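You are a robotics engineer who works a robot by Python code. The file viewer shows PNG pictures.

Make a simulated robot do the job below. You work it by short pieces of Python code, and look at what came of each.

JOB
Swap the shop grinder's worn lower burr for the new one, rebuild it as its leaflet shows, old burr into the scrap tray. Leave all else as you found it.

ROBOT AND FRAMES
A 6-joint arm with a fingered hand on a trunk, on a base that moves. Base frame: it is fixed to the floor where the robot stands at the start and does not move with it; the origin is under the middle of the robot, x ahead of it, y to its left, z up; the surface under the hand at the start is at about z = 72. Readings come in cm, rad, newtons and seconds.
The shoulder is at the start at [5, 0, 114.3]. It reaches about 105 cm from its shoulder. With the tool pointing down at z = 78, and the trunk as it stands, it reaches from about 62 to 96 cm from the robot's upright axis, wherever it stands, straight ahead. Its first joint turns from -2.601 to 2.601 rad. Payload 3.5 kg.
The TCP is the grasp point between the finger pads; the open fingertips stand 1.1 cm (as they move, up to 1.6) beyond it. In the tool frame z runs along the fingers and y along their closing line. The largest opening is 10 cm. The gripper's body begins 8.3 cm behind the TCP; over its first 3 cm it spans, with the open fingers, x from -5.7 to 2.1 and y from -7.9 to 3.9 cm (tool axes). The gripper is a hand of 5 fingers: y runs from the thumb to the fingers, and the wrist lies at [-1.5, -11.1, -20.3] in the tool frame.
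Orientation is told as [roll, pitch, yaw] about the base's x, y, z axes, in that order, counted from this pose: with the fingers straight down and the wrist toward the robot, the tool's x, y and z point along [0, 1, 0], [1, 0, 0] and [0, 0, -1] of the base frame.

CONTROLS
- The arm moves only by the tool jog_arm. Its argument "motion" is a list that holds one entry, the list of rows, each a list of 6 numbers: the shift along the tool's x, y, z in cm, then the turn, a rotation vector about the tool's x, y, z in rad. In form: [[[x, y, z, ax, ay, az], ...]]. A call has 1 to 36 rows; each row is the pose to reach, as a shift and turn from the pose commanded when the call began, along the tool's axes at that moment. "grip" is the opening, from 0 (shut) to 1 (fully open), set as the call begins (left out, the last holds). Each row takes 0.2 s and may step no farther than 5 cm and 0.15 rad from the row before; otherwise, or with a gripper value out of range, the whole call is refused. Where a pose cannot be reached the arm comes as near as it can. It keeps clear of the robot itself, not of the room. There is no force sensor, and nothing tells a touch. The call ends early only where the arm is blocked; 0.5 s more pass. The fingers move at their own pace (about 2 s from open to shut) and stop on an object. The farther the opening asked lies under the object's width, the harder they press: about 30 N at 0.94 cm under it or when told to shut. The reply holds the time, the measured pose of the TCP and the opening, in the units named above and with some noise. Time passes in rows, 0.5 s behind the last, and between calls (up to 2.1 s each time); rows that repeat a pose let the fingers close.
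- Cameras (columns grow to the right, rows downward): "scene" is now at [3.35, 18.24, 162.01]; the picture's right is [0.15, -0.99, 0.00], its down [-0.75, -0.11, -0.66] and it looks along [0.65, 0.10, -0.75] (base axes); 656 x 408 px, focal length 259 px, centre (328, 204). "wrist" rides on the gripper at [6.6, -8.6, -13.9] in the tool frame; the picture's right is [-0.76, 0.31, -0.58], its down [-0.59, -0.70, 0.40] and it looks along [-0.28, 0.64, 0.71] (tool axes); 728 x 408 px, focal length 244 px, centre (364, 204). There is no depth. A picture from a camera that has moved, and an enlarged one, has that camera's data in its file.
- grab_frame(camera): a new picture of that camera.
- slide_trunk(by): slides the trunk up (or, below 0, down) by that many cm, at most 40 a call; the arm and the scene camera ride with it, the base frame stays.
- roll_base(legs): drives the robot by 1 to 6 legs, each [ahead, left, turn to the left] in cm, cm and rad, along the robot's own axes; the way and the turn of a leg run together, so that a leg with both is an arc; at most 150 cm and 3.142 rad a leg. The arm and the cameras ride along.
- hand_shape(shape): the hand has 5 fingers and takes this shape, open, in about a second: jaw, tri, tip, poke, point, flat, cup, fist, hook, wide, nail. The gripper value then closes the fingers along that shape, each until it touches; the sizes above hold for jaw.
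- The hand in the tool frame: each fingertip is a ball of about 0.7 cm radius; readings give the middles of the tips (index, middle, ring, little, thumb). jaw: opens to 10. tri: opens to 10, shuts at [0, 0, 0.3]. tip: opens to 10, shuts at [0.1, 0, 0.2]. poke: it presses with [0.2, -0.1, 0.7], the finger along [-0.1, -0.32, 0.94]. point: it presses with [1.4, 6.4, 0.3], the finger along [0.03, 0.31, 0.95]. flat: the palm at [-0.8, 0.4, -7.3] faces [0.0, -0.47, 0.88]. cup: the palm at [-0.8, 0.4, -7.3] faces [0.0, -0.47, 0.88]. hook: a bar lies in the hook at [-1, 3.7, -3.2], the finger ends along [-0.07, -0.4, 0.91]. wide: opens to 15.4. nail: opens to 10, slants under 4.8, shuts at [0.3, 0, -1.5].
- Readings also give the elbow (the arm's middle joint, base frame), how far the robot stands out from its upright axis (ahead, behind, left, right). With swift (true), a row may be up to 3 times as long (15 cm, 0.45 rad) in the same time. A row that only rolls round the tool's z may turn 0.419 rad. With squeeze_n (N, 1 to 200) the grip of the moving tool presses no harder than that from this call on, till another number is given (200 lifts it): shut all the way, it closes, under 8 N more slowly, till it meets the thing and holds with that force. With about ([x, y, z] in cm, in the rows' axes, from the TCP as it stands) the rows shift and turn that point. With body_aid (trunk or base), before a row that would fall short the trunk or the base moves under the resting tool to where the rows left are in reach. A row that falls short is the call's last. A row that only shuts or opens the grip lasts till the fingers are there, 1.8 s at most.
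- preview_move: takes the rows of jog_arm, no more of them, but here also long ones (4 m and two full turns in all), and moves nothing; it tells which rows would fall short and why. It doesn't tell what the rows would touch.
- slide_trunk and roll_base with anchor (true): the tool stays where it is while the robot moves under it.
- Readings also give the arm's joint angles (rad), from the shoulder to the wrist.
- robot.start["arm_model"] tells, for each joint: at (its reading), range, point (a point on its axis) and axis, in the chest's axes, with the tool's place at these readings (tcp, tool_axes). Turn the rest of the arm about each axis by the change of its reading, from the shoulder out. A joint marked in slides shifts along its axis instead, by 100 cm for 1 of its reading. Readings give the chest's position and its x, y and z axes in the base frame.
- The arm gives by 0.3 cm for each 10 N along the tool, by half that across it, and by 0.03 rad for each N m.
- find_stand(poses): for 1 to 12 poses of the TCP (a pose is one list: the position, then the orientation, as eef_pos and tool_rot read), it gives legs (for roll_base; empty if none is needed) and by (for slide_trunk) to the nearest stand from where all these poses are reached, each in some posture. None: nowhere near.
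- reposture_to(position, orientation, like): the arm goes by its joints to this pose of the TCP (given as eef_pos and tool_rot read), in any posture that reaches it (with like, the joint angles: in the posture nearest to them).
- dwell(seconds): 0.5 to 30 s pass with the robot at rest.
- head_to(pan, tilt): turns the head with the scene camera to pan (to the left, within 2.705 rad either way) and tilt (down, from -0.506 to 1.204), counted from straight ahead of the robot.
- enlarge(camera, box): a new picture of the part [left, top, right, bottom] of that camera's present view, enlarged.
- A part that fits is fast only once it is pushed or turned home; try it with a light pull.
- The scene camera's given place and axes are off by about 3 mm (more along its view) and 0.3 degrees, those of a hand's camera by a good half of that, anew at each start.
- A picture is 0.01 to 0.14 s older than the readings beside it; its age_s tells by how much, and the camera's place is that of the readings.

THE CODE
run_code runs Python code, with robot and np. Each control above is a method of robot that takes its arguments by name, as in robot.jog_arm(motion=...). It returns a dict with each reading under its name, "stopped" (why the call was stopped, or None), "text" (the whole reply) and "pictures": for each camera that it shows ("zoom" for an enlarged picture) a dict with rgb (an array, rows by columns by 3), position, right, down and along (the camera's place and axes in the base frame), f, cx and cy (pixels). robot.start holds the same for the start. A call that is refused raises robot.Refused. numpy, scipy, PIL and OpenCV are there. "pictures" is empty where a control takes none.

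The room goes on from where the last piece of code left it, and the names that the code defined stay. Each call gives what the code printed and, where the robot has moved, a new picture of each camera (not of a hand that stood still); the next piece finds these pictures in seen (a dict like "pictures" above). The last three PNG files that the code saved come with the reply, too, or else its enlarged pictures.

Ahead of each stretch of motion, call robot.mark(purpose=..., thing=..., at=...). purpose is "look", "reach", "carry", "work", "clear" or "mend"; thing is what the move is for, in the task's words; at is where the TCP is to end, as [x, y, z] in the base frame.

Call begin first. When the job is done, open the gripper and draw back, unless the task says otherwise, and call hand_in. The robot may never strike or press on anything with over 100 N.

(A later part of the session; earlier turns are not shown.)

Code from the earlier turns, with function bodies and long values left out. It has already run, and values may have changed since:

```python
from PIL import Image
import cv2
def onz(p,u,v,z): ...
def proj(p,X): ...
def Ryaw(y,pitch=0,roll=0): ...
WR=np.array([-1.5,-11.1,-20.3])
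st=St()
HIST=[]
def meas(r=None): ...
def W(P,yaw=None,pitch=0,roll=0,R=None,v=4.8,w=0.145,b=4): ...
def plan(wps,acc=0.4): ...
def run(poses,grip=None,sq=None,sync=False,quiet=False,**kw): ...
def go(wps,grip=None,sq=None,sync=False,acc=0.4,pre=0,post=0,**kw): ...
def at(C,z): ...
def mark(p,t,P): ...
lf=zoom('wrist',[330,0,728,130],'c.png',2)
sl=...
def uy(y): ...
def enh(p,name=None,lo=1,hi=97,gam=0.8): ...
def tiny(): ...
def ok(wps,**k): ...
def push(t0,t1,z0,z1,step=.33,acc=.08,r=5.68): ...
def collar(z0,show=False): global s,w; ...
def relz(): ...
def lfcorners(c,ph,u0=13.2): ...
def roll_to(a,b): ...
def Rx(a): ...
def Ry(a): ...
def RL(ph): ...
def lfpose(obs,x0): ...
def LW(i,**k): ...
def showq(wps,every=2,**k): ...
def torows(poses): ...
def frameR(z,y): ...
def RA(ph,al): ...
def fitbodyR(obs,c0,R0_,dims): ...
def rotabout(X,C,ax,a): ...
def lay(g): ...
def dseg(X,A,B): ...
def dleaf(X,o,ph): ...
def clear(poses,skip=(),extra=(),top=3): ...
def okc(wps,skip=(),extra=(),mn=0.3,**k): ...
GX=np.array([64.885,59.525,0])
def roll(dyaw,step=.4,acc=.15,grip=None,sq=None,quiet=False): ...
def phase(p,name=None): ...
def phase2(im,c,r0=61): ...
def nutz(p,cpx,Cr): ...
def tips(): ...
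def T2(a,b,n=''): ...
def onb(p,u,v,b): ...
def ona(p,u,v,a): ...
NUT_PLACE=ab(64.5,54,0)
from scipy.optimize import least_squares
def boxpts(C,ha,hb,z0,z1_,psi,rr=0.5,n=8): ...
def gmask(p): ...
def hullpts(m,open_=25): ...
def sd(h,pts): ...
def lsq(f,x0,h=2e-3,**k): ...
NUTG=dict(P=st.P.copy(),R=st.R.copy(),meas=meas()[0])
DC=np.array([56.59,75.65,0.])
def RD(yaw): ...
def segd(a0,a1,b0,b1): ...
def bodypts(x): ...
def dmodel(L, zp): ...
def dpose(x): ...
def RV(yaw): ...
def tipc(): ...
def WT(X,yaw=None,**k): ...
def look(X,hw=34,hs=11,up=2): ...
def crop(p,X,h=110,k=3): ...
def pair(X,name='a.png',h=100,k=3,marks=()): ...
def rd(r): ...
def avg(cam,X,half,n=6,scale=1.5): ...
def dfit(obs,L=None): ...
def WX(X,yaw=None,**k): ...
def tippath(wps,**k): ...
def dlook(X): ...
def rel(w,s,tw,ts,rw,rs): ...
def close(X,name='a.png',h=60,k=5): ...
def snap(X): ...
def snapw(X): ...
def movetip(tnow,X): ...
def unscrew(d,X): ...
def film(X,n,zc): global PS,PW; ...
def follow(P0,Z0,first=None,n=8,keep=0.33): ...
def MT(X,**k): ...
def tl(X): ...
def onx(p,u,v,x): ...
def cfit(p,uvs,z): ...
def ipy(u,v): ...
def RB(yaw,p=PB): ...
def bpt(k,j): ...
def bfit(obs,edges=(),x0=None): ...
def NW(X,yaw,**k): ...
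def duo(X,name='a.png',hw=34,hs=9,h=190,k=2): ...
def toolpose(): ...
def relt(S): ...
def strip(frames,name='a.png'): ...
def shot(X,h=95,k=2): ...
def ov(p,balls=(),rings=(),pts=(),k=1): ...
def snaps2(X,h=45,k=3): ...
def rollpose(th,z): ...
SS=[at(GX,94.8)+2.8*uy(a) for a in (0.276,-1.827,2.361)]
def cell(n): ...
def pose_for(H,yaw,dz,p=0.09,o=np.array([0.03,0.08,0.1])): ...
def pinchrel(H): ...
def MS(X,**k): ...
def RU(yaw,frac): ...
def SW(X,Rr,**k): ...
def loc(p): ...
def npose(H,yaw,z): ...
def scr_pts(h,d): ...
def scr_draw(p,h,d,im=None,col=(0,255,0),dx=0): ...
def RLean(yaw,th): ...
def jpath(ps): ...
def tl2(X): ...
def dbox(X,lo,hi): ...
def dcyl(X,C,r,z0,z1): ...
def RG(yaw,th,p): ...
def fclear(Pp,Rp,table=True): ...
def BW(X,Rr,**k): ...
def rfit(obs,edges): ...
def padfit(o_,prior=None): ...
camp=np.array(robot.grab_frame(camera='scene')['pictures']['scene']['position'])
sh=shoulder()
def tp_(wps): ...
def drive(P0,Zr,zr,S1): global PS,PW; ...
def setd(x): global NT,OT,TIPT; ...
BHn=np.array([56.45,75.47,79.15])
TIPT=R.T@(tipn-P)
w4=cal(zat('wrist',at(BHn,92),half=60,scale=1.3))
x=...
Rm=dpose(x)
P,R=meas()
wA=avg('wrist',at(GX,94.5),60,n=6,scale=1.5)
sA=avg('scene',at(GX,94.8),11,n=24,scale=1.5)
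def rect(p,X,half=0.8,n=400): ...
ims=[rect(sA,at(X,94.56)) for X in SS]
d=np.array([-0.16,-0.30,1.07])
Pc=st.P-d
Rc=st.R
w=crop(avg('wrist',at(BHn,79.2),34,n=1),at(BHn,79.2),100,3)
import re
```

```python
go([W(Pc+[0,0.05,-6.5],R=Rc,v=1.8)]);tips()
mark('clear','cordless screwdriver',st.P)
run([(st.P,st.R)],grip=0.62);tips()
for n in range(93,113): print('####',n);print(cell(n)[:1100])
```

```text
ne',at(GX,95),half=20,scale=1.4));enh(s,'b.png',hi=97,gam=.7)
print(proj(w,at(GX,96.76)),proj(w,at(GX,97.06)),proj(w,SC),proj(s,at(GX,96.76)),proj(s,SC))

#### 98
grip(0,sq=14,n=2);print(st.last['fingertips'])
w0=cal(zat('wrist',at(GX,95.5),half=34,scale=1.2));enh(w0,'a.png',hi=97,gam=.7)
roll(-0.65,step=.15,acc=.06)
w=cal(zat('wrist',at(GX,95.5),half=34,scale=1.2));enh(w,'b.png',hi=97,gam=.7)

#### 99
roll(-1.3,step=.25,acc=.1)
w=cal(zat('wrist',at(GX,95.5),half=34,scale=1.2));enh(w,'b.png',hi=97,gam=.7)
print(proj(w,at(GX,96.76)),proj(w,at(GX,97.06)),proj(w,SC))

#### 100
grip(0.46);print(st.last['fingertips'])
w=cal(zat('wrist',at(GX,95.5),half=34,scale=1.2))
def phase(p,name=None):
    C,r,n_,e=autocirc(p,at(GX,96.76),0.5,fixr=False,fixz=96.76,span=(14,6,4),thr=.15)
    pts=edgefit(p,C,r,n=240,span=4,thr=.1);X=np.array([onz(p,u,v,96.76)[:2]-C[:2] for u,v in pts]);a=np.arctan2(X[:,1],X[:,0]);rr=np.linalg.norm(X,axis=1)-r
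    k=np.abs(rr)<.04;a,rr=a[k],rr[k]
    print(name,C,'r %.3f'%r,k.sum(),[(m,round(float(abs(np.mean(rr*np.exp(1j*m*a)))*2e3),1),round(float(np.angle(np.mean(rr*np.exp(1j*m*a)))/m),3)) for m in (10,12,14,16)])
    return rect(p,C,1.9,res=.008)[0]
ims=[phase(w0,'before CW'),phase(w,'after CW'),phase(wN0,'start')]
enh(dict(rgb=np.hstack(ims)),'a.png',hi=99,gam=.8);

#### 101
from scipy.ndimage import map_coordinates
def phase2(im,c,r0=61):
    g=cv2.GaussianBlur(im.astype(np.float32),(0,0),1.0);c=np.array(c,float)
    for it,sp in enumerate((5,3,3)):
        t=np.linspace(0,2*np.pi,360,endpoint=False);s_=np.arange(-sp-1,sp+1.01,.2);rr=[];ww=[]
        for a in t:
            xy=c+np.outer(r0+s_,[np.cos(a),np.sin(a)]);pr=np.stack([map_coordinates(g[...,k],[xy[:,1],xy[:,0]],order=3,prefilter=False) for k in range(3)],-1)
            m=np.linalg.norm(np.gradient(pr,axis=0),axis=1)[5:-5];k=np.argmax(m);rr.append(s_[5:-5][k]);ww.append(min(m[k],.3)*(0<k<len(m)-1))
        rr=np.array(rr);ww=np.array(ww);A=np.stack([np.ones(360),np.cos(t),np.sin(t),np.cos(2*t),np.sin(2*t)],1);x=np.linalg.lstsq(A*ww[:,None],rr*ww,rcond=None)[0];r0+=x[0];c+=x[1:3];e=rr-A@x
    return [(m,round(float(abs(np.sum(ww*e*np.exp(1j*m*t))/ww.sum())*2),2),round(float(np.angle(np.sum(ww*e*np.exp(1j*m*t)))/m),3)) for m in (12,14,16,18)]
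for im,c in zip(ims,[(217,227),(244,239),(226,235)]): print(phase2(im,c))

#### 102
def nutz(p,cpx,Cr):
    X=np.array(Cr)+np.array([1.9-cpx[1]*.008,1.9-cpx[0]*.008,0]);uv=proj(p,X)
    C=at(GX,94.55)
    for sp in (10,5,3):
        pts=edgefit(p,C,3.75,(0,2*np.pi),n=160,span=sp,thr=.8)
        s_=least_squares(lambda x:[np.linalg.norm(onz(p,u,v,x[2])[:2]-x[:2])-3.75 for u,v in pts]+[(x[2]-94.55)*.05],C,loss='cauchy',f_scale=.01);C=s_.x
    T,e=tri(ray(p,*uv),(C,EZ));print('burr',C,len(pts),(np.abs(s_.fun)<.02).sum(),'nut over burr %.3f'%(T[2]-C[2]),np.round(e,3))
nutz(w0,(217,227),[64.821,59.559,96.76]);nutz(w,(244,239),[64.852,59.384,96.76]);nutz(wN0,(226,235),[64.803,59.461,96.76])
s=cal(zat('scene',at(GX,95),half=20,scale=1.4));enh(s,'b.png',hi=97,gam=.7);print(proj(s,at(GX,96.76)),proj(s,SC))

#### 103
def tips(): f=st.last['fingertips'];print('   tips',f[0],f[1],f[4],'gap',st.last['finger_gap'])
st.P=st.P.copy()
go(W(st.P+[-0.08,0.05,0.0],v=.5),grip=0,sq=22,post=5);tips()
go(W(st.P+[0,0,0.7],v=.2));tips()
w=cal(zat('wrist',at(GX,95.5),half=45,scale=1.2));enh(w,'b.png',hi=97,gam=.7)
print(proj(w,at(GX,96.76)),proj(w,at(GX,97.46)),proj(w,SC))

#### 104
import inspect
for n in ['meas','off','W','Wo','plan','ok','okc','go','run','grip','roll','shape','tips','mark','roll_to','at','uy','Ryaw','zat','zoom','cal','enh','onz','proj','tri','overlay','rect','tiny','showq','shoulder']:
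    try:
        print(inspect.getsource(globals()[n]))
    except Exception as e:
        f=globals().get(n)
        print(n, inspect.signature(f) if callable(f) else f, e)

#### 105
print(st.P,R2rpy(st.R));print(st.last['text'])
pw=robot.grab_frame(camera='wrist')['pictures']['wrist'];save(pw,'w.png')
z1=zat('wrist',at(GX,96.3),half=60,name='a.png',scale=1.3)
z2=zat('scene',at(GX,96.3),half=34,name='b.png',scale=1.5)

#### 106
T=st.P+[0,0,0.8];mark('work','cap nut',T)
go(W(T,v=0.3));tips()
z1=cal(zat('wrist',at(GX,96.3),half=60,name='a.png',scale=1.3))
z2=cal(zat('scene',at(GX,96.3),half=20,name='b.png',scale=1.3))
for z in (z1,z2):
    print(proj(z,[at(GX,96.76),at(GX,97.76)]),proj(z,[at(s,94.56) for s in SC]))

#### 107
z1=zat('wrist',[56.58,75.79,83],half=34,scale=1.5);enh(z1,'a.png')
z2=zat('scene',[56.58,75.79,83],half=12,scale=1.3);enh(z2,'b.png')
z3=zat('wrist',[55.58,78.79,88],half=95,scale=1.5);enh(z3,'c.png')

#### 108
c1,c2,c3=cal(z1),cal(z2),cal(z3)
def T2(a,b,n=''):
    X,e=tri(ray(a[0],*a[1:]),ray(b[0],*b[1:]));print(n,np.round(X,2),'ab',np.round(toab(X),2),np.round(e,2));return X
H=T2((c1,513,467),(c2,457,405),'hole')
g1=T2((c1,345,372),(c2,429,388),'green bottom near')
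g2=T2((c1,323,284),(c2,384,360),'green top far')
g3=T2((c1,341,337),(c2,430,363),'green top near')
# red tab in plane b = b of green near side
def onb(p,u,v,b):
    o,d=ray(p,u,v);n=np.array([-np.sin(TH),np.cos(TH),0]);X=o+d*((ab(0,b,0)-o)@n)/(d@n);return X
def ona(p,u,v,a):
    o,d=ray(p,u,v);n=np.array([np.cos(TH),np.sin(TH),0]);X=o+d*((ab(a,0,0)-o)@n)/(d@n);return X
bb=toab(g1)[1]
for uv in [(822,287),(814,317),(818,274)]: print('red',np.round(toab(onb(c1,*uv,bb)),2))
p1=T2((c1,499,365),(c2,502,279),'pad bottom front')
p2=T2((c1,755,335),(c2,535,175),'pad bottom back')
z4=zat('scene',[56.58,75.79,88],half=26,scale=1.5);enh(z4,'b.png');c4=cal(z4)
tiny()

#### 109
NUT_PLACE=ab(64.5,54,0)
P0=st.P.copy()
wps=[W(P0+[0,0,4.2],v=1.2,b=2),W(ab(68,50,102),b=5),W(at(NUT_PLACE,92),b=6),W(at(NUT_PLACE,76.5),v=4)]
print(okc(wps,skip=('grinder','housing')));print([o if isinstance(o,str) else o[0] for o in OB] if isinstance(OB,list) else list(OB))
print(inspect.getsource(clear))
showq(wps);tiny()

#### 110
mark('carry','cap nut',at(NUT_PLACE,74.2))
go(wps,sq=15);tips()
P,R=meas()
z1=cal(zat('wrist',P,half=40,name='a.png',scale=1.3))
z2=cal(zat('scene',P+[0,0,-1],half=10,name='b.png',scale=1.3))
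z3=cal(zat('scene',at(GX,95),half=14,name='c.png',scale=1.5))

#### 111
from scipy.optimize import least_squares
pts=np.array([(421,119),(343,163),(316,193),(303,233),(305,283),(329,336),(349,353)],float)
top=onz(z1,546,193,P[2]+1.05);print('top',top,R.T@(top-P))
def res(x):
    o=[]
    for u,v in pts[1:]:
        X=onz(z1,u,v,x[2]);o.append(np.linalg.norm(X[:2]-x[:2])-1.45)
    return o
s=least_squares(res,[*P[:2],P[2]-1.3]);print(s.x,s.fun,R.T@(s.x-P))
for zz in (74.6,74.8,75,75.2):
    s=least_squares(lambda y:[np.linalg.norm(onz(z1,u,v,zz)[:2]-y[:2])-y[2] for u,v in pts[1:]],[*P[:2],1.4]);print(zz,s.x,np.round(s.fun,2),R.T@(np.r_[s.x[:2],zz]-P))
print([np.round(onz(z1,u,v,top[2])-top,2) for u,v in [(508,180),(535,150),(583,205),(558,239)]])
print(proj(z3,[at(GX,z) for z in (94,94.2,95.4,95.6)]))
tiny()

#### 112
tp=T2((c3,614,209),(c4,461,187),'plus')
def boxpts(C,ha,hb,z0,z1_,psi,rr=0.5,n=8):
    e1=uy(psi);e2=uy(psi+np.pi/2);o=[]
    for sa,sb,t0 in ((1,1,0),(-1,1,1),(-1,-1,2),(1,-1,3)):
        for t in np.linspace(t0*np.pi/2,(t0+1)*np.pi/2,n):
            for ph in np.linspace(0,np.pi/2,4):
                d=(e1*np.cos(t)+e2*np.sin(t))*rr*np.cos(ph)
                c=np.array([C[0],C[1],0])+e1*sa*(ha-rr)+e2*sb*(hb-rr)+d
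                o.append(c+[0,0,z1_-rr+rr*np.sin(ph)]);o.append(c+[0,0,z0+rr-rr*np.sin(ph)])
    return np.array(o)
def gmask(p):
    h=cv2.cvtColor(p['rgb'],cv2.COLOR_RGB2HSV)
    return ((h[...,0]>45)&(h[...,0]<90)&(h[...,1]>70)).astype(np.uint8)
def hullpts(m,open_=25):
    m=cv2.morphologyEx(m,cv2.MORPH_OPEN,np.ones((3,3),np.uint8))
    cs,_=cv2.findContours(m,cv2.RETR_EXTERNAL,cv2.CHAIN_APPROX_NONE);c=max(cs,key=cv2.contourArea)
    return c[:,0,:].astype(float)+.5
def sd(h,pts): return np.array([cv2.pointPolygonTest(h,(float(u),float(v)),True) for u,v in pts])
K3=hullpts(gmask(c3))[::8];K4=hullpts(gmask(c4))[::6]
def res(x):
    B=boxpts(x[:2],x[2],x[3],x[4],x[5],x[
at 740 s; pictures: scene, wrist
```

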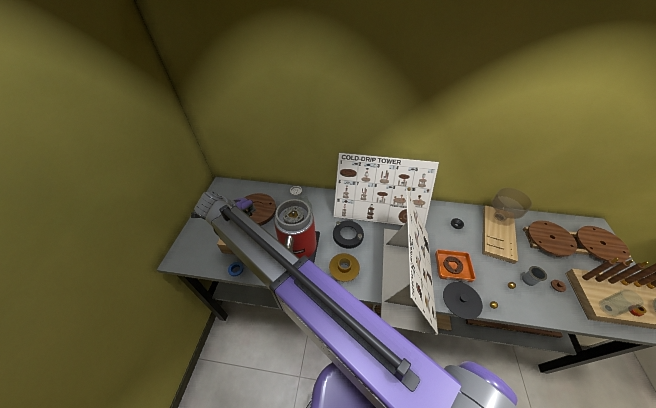

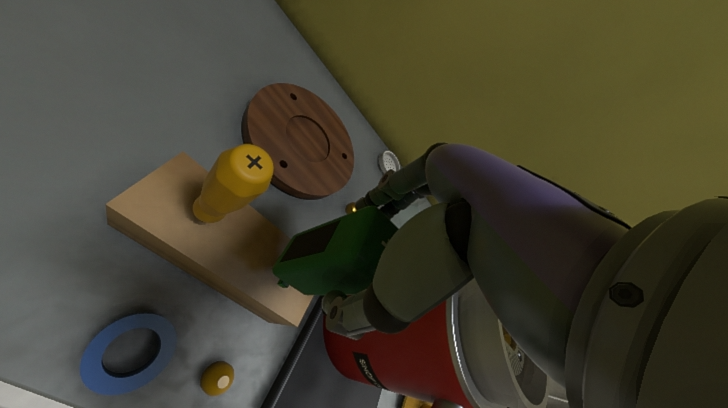

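```python
import os,glob
print(os.getcwd(),sorted(os.listdir('.')))
print(HIST[-2][2],HIST[-1][2],HIST[-1][4])
pics=[k for k,v in globals().items() if isinstance(v,dict) and 'rgb' in v];print(pics)
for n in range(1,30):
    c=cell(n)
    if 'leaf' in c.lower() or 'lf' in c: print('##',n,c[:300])
NUTC=np.array([48.03,69.58,0])
w=avg('wrist',at(NUTC,73.5),34,n=2);enh(w,'a.png',hi=99.5)
```

```text
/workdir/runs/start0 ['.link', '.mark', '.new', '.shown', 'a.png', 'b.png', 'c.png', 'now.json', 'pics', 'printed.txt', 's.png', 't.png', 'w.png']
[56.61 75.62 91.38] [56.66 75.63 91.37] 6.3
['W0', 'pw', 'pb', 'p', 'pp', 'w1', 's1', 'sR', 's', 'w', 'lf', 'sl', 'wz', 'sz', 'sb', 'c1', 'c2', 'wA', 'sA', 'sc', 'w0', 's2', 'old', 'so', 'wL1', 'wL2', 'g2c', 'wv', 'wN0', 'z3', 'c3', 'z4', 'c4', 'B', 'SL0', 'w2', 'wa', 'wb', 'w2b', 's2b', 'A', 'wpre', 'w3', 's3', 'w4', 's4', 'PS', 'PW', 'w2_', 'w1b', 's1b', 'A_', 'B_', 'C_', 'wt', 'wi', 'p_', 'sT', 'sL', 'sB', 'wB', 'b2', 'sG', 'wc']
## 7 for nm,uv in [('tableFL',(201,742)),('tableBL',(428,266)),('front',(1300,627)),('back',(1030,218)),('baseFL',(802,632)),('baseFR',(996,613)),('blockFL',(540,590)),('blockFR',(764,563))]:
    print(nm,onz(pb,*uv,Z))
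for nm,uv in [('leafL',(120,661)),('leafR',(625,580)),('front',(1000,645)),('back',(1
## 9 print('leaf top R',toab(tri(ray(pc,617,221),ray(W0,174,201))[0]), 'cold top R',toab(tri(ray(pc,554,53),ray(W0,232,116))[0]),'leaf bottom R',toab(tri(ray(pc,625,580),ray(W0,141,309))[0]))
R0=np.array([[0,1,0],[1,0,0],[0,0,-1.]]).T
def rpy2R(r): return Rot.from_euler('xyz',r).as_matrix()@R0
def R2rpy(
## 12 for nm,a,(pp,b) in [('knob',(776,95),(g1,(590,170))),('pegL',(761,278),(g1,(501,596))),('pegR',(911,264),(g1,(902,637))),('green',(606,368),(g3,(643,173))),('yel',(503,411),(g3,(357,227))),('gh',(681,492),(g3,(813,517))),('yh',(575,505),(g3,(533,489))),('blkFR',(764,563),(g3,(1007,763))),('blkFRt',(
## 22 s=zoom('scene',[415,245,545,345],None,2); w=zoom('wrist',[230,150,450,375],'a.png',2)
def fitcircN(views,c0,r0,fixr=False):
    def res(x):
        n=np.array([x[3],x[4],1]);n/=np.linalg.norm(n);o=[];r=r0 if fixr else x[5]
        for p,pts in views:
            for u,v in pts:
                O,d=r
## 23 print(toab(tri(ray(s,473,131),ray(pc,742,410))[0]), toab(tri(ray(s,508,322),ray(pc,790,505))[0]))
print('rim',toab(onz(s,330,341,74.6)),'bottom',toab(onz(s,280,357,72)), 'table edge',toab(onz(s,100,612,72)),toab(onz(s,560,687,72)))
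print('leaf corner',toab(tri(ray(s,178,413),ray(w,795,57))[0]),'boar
at 740 s; pictures: a.png
```

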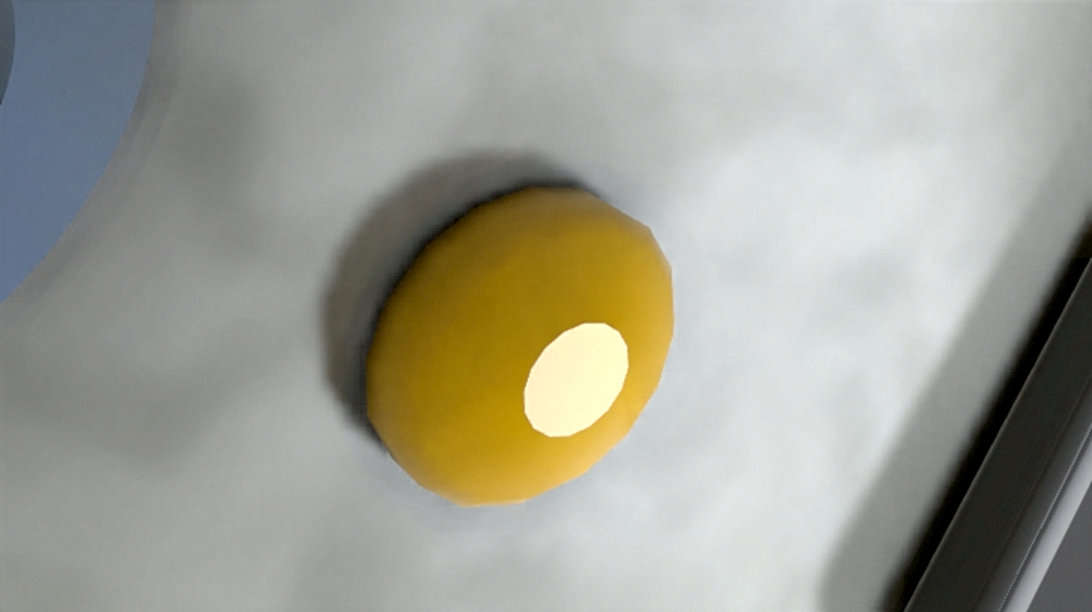

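```python
print(lf['rgb'].shape, sl['rgb'].shape, len(os.listdir('pics')), sorted(os.listdir('pics'))[:20])
Image.fromarray(lf['rgb']).save('a.png');Image.fromarray(sl['rgb']).save('b.png')
NTOP=onz(w,576,379,72.15+2.77);print(NTOP)
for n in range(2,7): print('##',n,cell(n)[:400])
```

```text
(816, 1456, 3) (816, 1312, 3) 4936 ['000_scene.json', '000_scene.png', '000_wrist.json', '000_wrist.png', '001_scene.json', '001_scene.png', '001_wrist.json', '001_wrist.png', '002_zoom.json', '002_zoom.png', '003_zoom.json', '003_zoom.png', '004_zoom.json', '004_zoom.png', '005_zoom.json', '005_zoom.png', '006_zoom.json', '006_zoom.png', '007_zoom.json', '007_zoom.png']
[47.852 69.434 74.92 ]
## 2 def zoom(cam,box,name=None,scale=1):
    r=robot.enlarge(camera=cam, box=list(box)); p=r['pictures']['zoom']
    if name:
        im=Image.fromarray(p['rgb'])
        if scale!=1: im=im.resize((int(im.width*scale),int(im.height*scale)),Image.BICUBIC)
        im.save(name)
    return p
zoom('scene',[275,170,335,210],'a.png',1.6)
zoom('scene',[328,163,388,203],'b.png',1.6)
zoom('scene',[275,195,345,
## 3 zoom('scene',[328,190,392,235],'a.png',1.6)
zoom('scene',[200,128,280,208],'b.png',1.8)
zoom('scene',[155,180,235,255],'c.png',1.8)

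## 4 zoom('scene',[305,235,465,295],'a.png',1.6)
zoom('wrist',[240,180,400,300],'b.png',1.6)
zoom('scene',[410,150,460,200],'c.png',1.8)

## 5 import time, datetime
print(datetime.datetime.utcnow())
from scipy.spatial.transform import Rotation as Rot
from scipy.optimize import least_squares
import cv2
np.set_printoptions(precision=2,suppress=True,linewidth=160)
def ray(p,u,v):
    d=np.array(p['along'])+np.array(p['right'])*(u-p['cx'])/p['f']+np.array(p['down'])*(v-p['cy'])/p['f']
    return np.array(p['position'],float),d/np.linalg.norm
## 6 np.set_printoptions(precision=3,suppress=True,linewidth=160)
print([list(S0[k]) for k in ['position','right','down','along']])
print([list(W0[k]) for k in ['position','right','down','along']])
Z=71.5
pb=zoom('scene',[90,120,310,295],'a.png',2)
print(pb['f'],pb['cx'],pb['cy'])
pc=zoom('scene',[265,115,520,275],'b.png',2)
at 740 s; pictures: a.png, b.png
```

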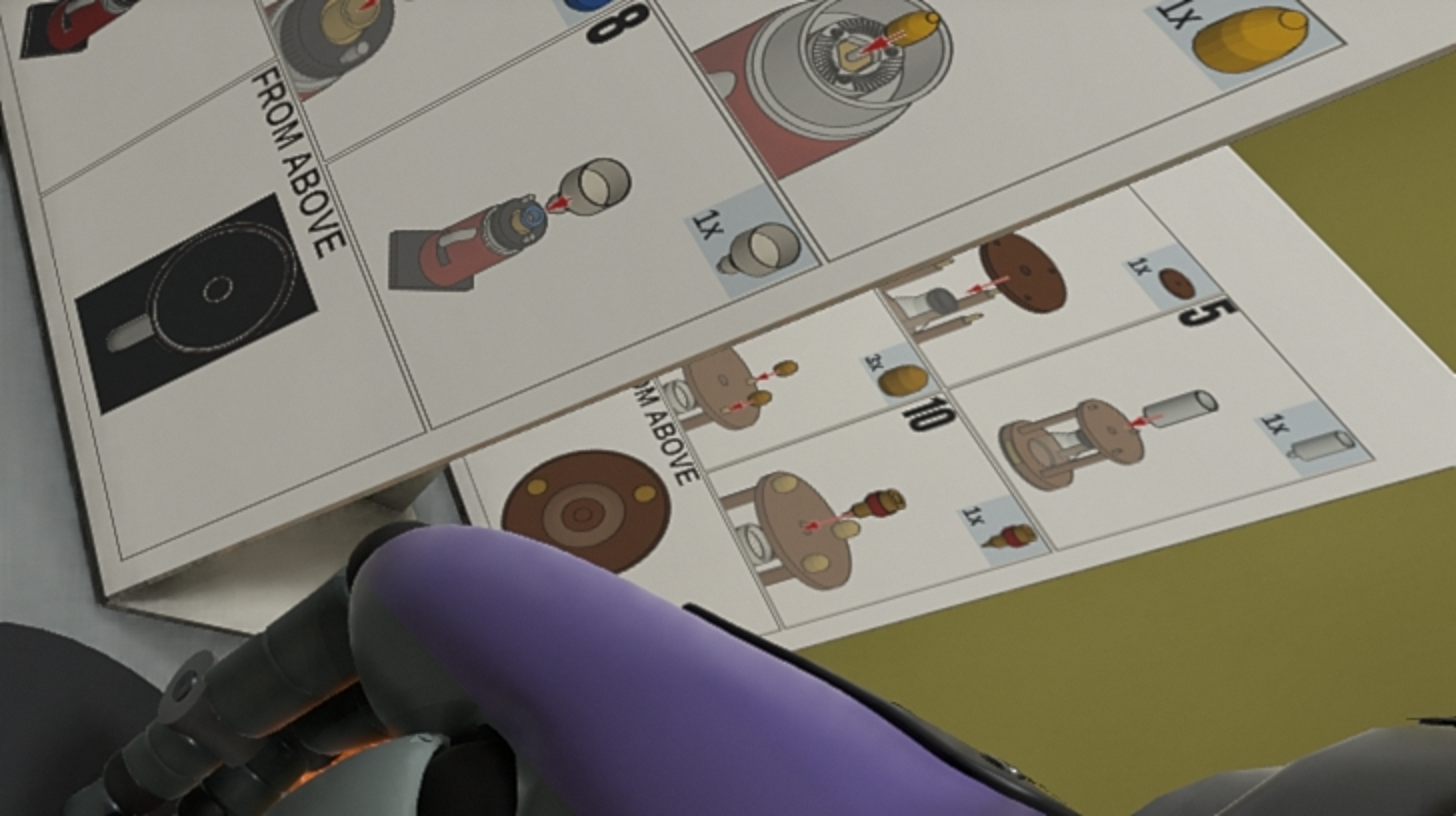

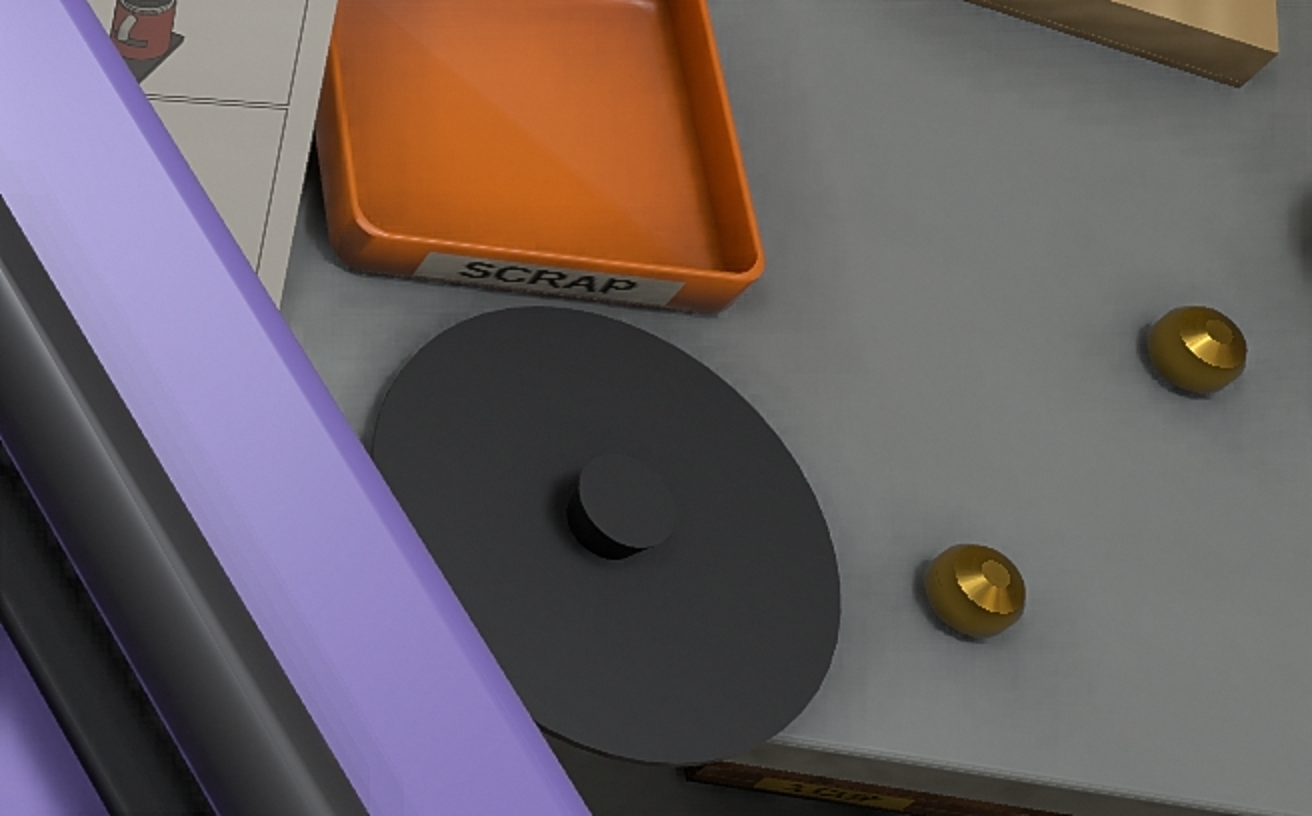

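```python
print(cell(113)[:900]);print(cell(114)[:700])
NUTC=np.array([47.9,69.47,0]);O=np.array([0.15,0.15,-0.3]);P0=st.P.copy()
wps=[W(P0+[0,0,7.0],v=3,b=2.5),W(at(NUTC+[-1.8,-2.2,0],96),0.7,b=5),W(at(NUTC+[-0.3,-0.3,0],83),0.87,b=3),W(at(NUTC,77.2)-O,0.87,v=3.5)]
ps=plan(wps);print([np.round(p[0],1) for p in ps]);clear(ps[3:],top=5);print(ok(wps))
for y in (0.87,1.2,1.5,1.8,2.1,2.4): print(y,segd(camp,at(GX,95.8),sh,at(GX,98.5)+Ryaw(y)@WR))
print('nut view',[ (y,segd(camp,at(NUTC,74),sh,at(NUTC,77)+Ryaw(y)@WR)) for y in (0.87,1.3)])
```

```text
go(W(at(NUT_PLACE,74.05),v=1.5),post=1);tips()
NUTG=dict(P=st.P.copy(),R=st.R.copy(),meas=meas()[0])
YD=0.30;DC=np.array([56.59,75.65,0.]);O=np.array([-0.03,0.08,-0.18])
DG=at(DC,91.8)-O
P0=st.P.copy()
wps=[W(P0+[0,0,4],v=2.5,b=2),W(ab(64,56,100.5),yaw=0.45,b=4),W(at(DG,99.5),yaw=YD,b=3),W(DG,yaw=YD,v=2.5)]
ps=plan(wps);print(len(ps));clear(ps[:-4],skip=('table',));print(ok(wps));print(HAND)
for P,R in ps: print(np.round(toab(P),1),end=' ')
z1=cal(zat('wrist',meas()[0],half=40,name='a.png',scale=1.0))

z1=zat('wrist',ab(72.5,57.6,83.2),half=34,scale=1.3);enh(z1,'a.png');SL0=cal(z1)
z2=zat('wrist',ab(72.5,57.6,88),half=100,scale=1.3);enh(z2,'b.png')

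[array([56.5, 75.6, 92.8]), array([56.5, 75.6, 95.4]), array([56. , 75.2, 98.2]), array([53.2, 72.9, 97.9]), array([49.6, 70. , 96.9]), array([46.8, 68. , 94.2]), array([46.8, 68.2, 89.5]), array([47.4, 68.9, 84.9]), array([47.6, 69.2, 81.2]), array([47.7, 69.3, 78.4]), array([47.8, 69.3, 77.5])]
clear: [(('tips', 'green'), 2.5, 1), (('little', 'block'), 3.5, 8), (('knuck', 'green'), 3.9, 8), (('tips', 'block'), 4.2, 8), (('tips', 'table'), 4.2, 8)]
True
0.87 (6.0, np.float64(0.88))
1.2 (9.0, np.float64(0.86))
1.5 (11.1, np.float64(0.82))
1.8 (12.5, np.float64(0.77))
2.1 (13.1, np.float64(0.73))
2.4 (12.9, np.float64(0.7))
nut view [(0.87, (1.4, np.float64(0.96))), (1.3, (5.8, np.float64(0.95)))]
at 740 s; pictures: scene, wrist
```

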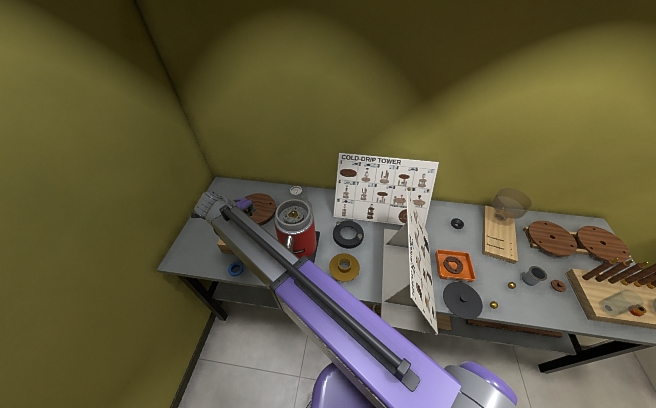

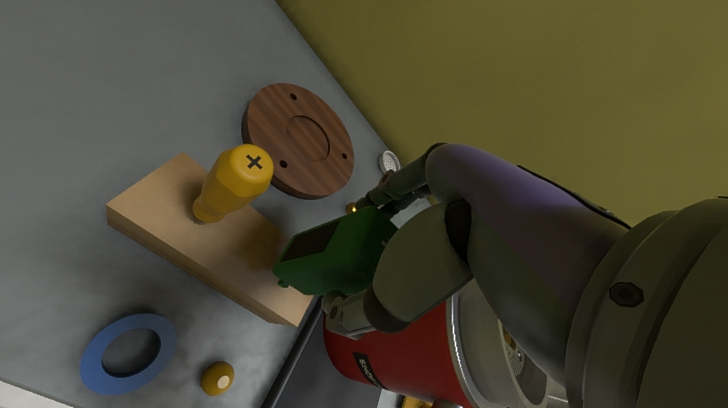

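```python
mark('reach','cap nut',at(NUTC,74))
go(wps);tips()
w=avg('wrist',at(NUTC,74),40,n=1);enh(w,'a.png',hi=99.5)
w4=avg('wrist',at(DC,88),100,n=1,scale=1.2);enh(w4,'b.png',hi=99.5)
```

```text
t 742.4 n 11 stop None pos [47.72 69.43 77.2 ] rpy [-0.005, 0.005, 0.872] gap 6.3 err [-0.03  0.11 -0.3 ] [-0.007 -0.001  0.002]
   tips [0.82, 3.78, 0.41] [-0.82, 3.77, 0.39] [-0.08, -3.89, 0.34] gap 6.3
at 742 s; pictures: scene, wrist, a.png, b.png
```

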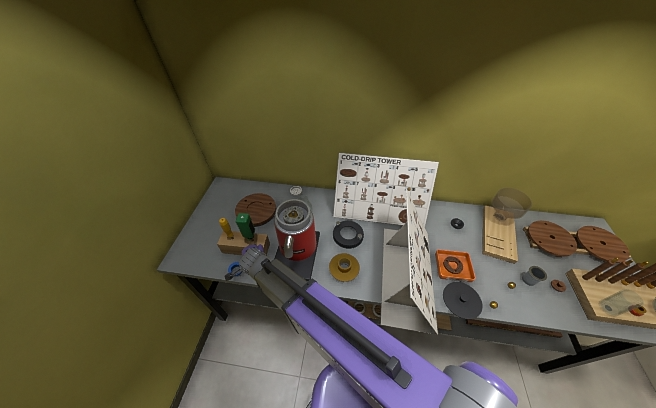

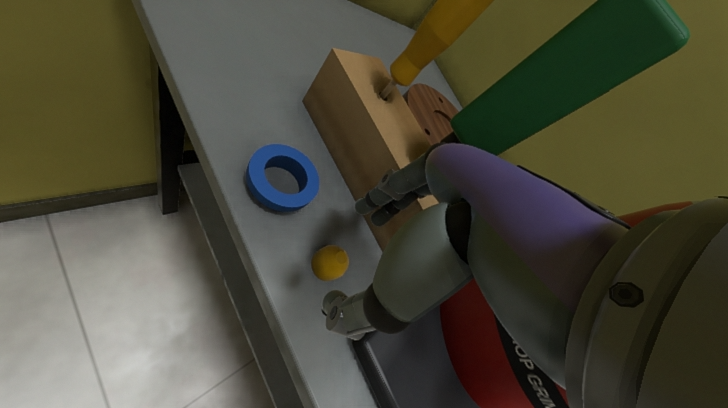

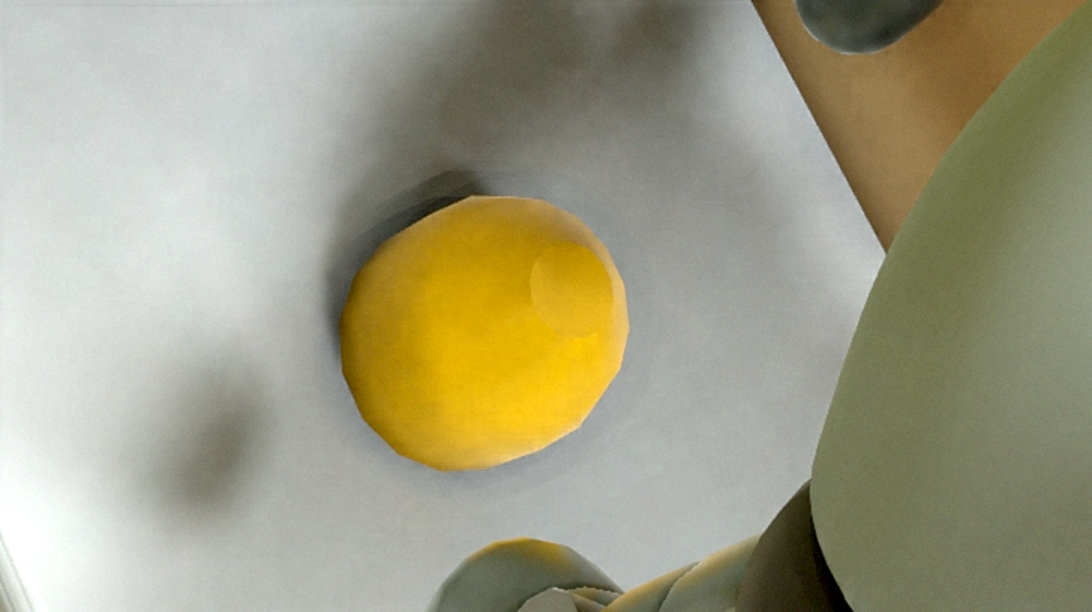

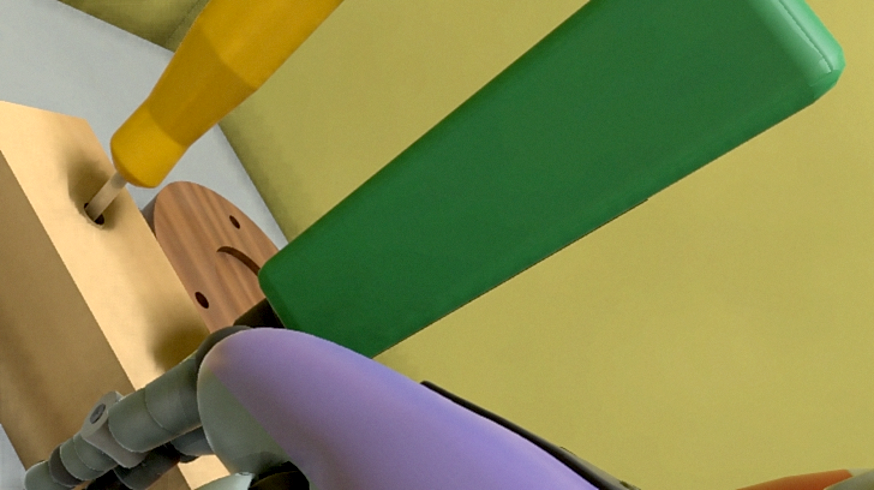

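```python
Xn=onz(w,571,290,74.92);print(Xn,T2((w,571,290),(avg('wrist',at(NUTC,74),40,n=1),571,290)) if False else '')
O=meas()[0]-st.P
T=at(Xn,73.88)-O-0.1*uy(0.87);print(T)
mark('reach','cap nut',T)
go([W(T,0.87,v=1.6)],grip=0.42);tips()
run([(st.P,st.R)],grip=0,sq=20);tips()
w=avg('wrist',at(Xn,73.8),45,n=1);enh(w,'a.png',hi=99.5)
```

```text
[47.62  69.255 74.92 ] 
[47.585 69.068 74.18 ]
t 743.5 n 3 stop None pos [47.76 69.1  73.97] rpy [-0.004, 0.005, 0.87] gap 4.49 err [ 0.175  0.032 -0.21 ] [-0.006  0.     0.   ]
   tips [0.77, 2.73, 0.38] [-0.91, 2.8, 0.4] [0.05, -3.12, 0.28] gap 4.49
t 746.3 n 1 stop None pos [47.64 69.18 73.99] rpy [-0.004, 0.005, 0.87] gap 1.31 err [ 0.055  0.112 -0.19 ] [-0.006  0.     0.   ]
   tips [1.02, 1.21, 0.36] [-0.99, 1.21, 0.35] [-0.06, -1.76, 0.16] gap 1.31
at 746 s; pictures: scene, wrist, a.png
```

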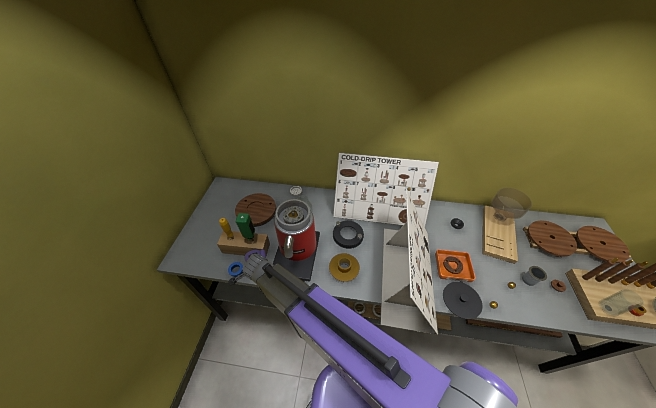

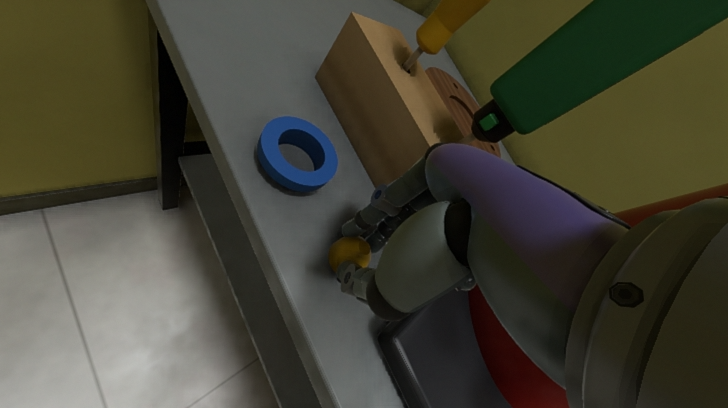

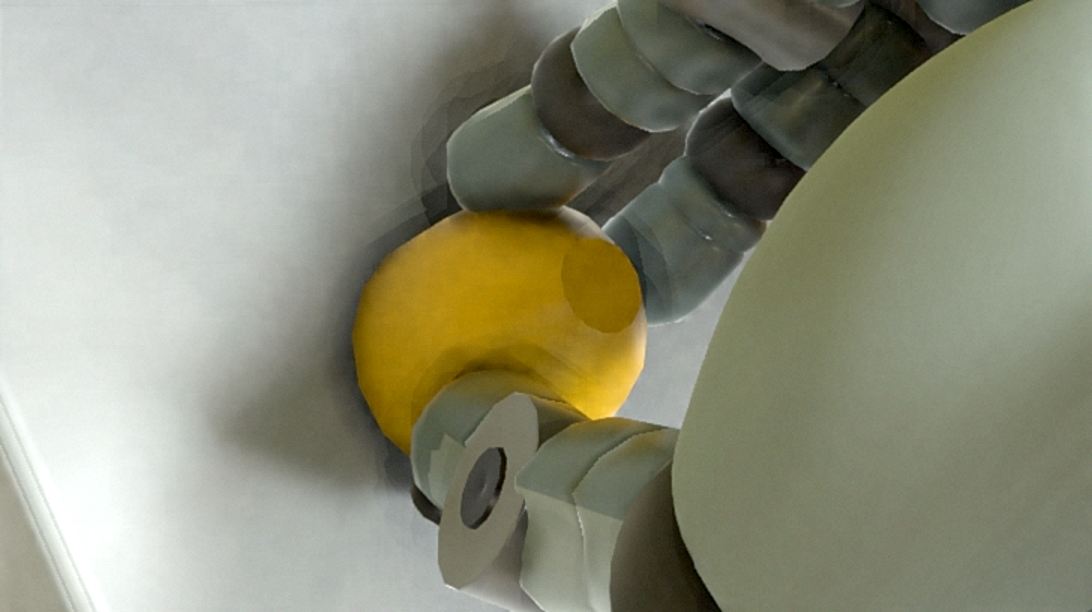

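```python
pts=[(353,335),(360,300),(375,272),(360,385),(385,435),(408,456)]
Xt=onz(w,601,285,74.92)
for rr in (1.3,1.35,1.4):
    s_=least_squares(lambda y:[np.linalg.norm(onz(w,u_,v_,72.17)[:2]-y)-rr for u_,v_ in pts],Xt[:2]);print(rr,s_.x,np.round(s_.fun,2),'top',Xt)
P,R=meas();NTt=R.T@(Xt-P);print('top in tool',NTt)
YN=1.4;O=np.array([0.18,0.2,-0.25])
Pn=at(GX,95.78+0.5+2.77)-Ryaw(YN)@NTt-O     # nut bottom 0.5 over the shaft
P0=st.P.copy()
wps=[W(P0+[-0.3,-0.6,9],0.87,v=4,b=4),W(P0+[1.5,-3,24],1.0,b=6),W(Pn+[-4,1.5,3.0],1.35,b=3),W(Pn+[0,0,1.2],YN,v=3,b=1),W(Pn,YN,v=2)]
ps=plan(wps);print([np.round(p[0],1) for p in ps]);clear(ps[1:],skip=('table',),extra=[('nut',(0,0,0.8),1.4)],top=6);print(ok(wps))
```

```text
1.3 [47.464 68.947] [-0.    0.    0.01 -0.01  0.01  0.01] top [47.462 68.986 74.92 ]
1.35 [47.523 68.945] [ 0.    0.   -0.   -0.01  0.01 -0.01] top [47.462 68.986 74.92 ]
1.4 [47.582 68.944] [ 0.01  0.   -0.01  0.    0.01 -0.01] top [47.462 68.986 74.92 ]
top in tool [ 0.008 -0.268 -0.929]
[array([47.6, 69. , 75.1]), array([47.5, 68.8, 77.9]), array([47.4, 68.5, 81.8]), array([47.6, 68. , 85.9]), array([48.2, 67.3, 90.5]), array([49. , 66.4, 95. ]), array([51.8, 65. , 98.5]), array([ 55.8,  63.2, 100. ]), array([ 59.8,  61.5, 100.9]), array([ 62.6,  60.4, 100.5]), array([64.7, 59.6, 99.3]), array([64.8, 59.6, 98.4])]
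clear: [(('nut', 'body'), 2.6, 11), (('tips', 'body'), 3.7, 11), (('little', 'block'), 4.2, 1), (('knuck', 'green'), 4.3, 1), (('tips', 'block'), 4.6, 1), (('nut', 'plate'), 4.6, 1)]
True
at 746 s; pictures: scene, wrist
```

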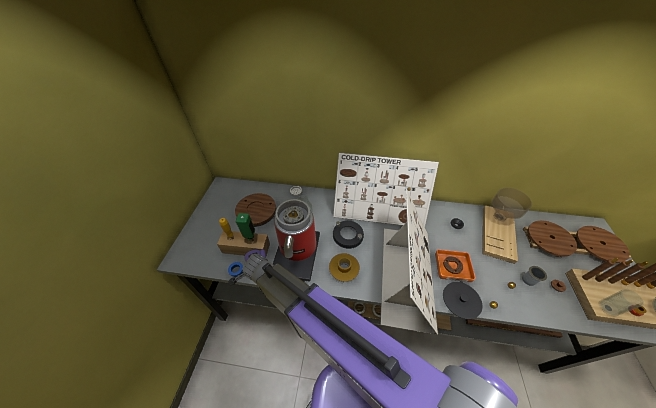

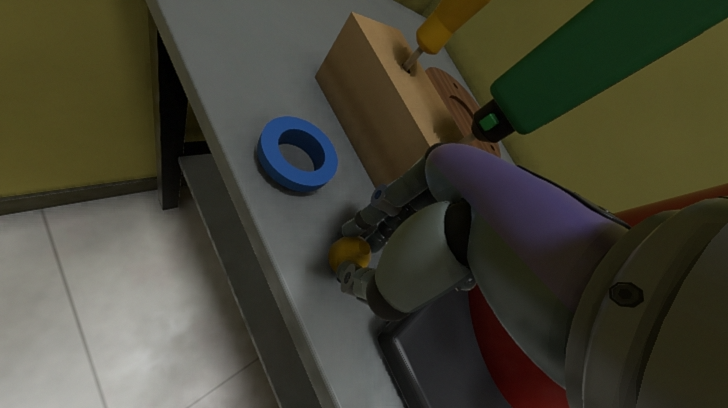

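```python
Pn=at(GX,95.78+1.3+2.77)-Ryaw(YN)@NTt-O
wps=[W(P0+[-0.3,-0.6,9],0.87,v=4,b=4),W(P0+[1.5,-3,24.5],1.0,b=6),W(Pn+[-3.5,1.3,1.6],1.35,b=3),W(Pn,YN,v=3)]
assert okc(wps,skip=('table',),extra=[('nut',(0,0,0.8),1.4)])
mark('carry','cap nut',Pn-[0,0,3.1]);go(wps);tips()
w=avg('wrist',at(GX,96.5),55,n=2);s=avg('scene',at(GX,96.5),12,n=6);enh(w,'a.png',hi=99.5);enh(s,'b.png',hi=99.5)
```

```text
clear: [(('little', 'block'), 2.1, 1), (('nut', 'body'), 3.4, 12), (('nut', 'plate'), 3.7, 1)]
t 749.3 n 12 stop None pos [64.87 59.77 98.94] rpy [0.002, 0.008, 1.394] gap 1.22 err [ 0.112  0.182 -0.231] [-0.008  0.003 -0.006]
   tips [0.89, 1.1, 0.35] [-0.99, 1.21, 0.35] [-0.1, -1.78, 0.32] gap 1.22
at 749 s; pictures: scene, wrist, a.png, b.png
```

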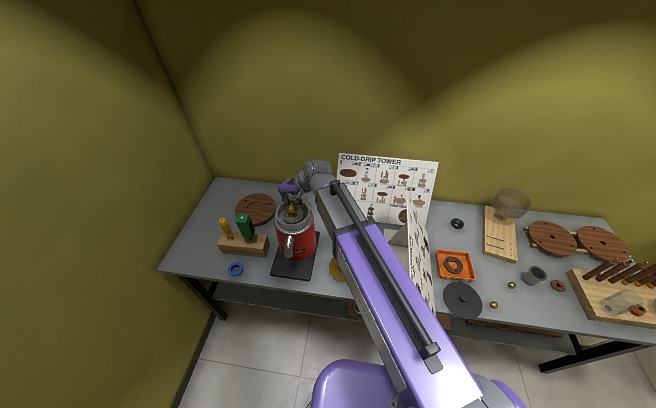

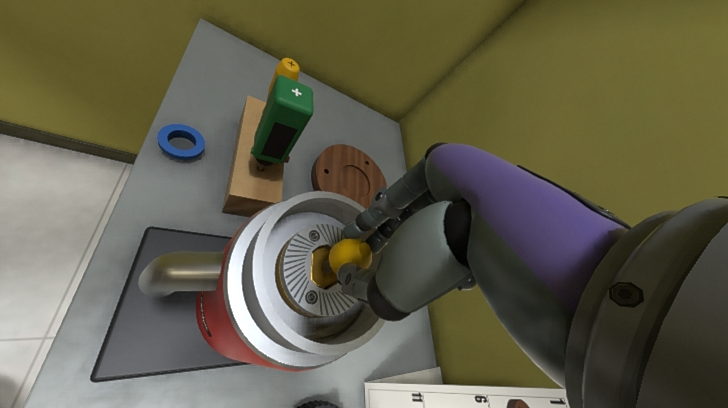

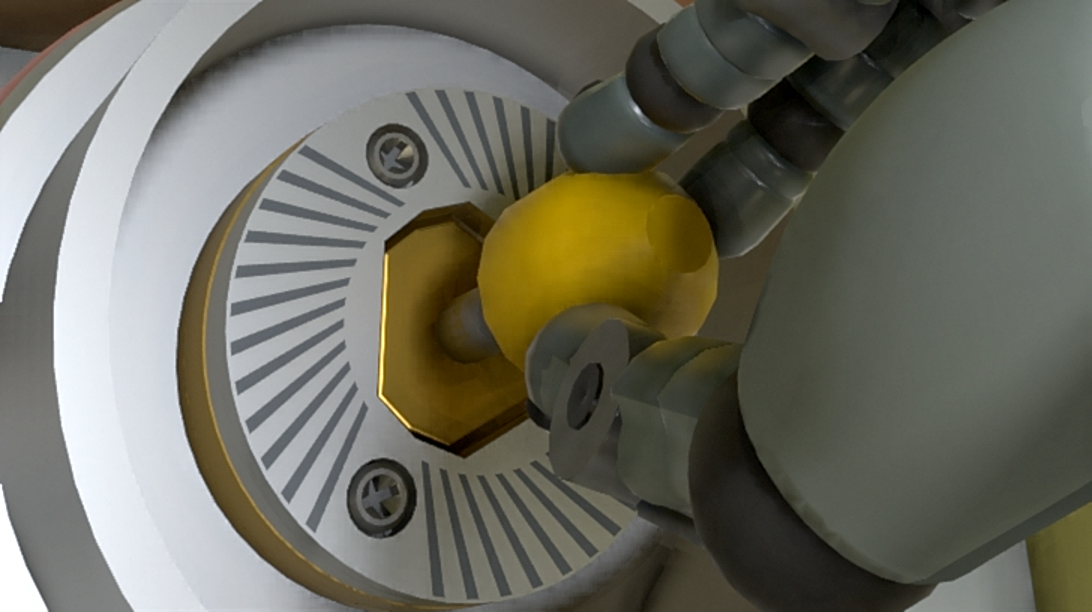

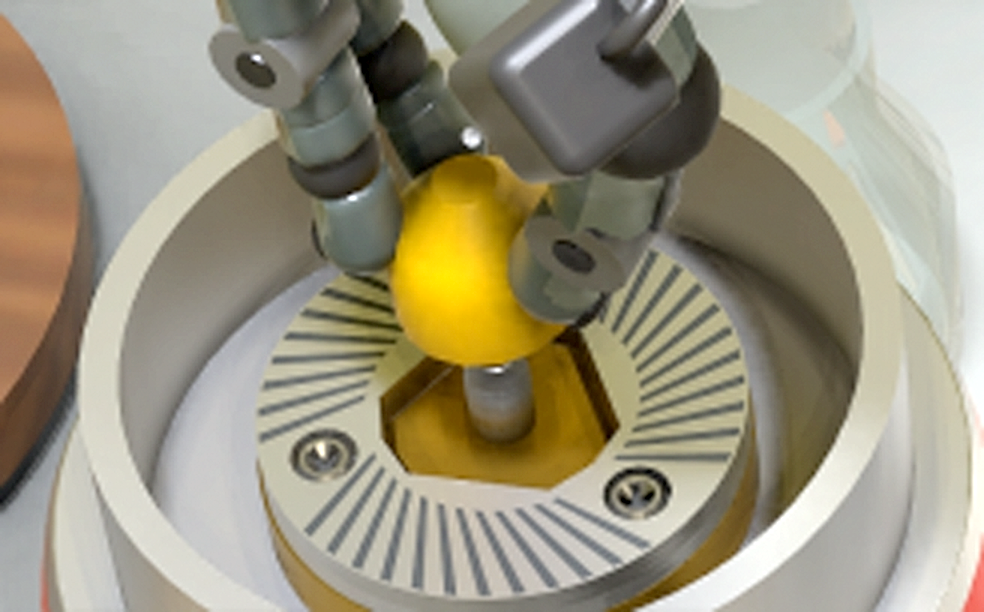

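```python
P,R=meas();zt=(P+R@NTt)[2];print('top z',zt)
def axis_from(p,a,b):
    A=onz(p,*a,94.56);B=onz(p,*b,94.56);m=(A+B)/2;t=(B-A)/np.linalg.norm(B-A);n=np.array([-t[1],t[0],0])
    if n@(at(GX,94.56)-m)<0: n=-n
    return m+1.4*n,np.linalg.norm(B-A)
for p,a,b,tp,pts in ((w,(397,156),(382,498),(677,234),[(478,280),(484,245),(500,213),(485,320),(505,358),(524,374)]),(s,(324,454),(637,492),(464,180),[(400,320),(418,346),(450,362),(487,368),(525,358),(555,338)])):
    C,L=axis_from(p,a,b);Xt=onz(p,*tp,zt)
    s_=least_squares(lambda y:[np.linalg.norm(onz(p,u_,v_,zt-2.75)[:2]-y)-1.31 for u_,v_ in pts],Xt[:2])
    print('axis',C,L,'top-axis',(Xt-C)[:2],'bottom-axis',s_.x-C[:2],np.round(s_.fun,2))
tiny()
```

```text
top z 99.87083603139871
axis [64.894 59.455 94.56 ] 4.843342108947178 top-axis [-0.115 -0.058] bottom-axis [-0.033 -0.047] [-0.01 -0.01  0.03 -0.01  0.02  0.01]
axis [64.949 59.485 94.56 ] 4.84662780120158 top-axis [-0.132 -0.042] bottom-axis [-0.081 -0.081] [ 0.01 -0.   -0.02  0.02  0.   -0.  ]
at 749 s; pictures: t.png
```

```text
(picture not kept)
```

```python
Ph=st.P+[0.06,0.05,-(zt-96.76)]   # commanded pose with the nut at its first height
mark('work','cap nut',Ph)
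go([W(Ph+[0,0,1.9],v=1.2,b=0),W(Ph+[0,0,0.7],v=0.6)]);tips()
w=avg('wrist',at(GX,96),55,n=1);enh(w,'a.png',hi=99.5);print(proj(w,at(GX,97.46)))
```

```text
t 750.3 n 4 stop None pos [64.92 59.91 96.52] rpy [0.005, 0.01, 1.402] gap 1.21 err [ 0.102  0.272 -0.24 ] [-0.009  0.007  0.002]
   tips [0.89, 1.1, 0.35] [-0.92, 1.2, 0.28] [-0.13, -1.93, 0.29] gap 1.21
[609.93  260.977]
at 750 s; pictures: scene, wrist, a.png
```

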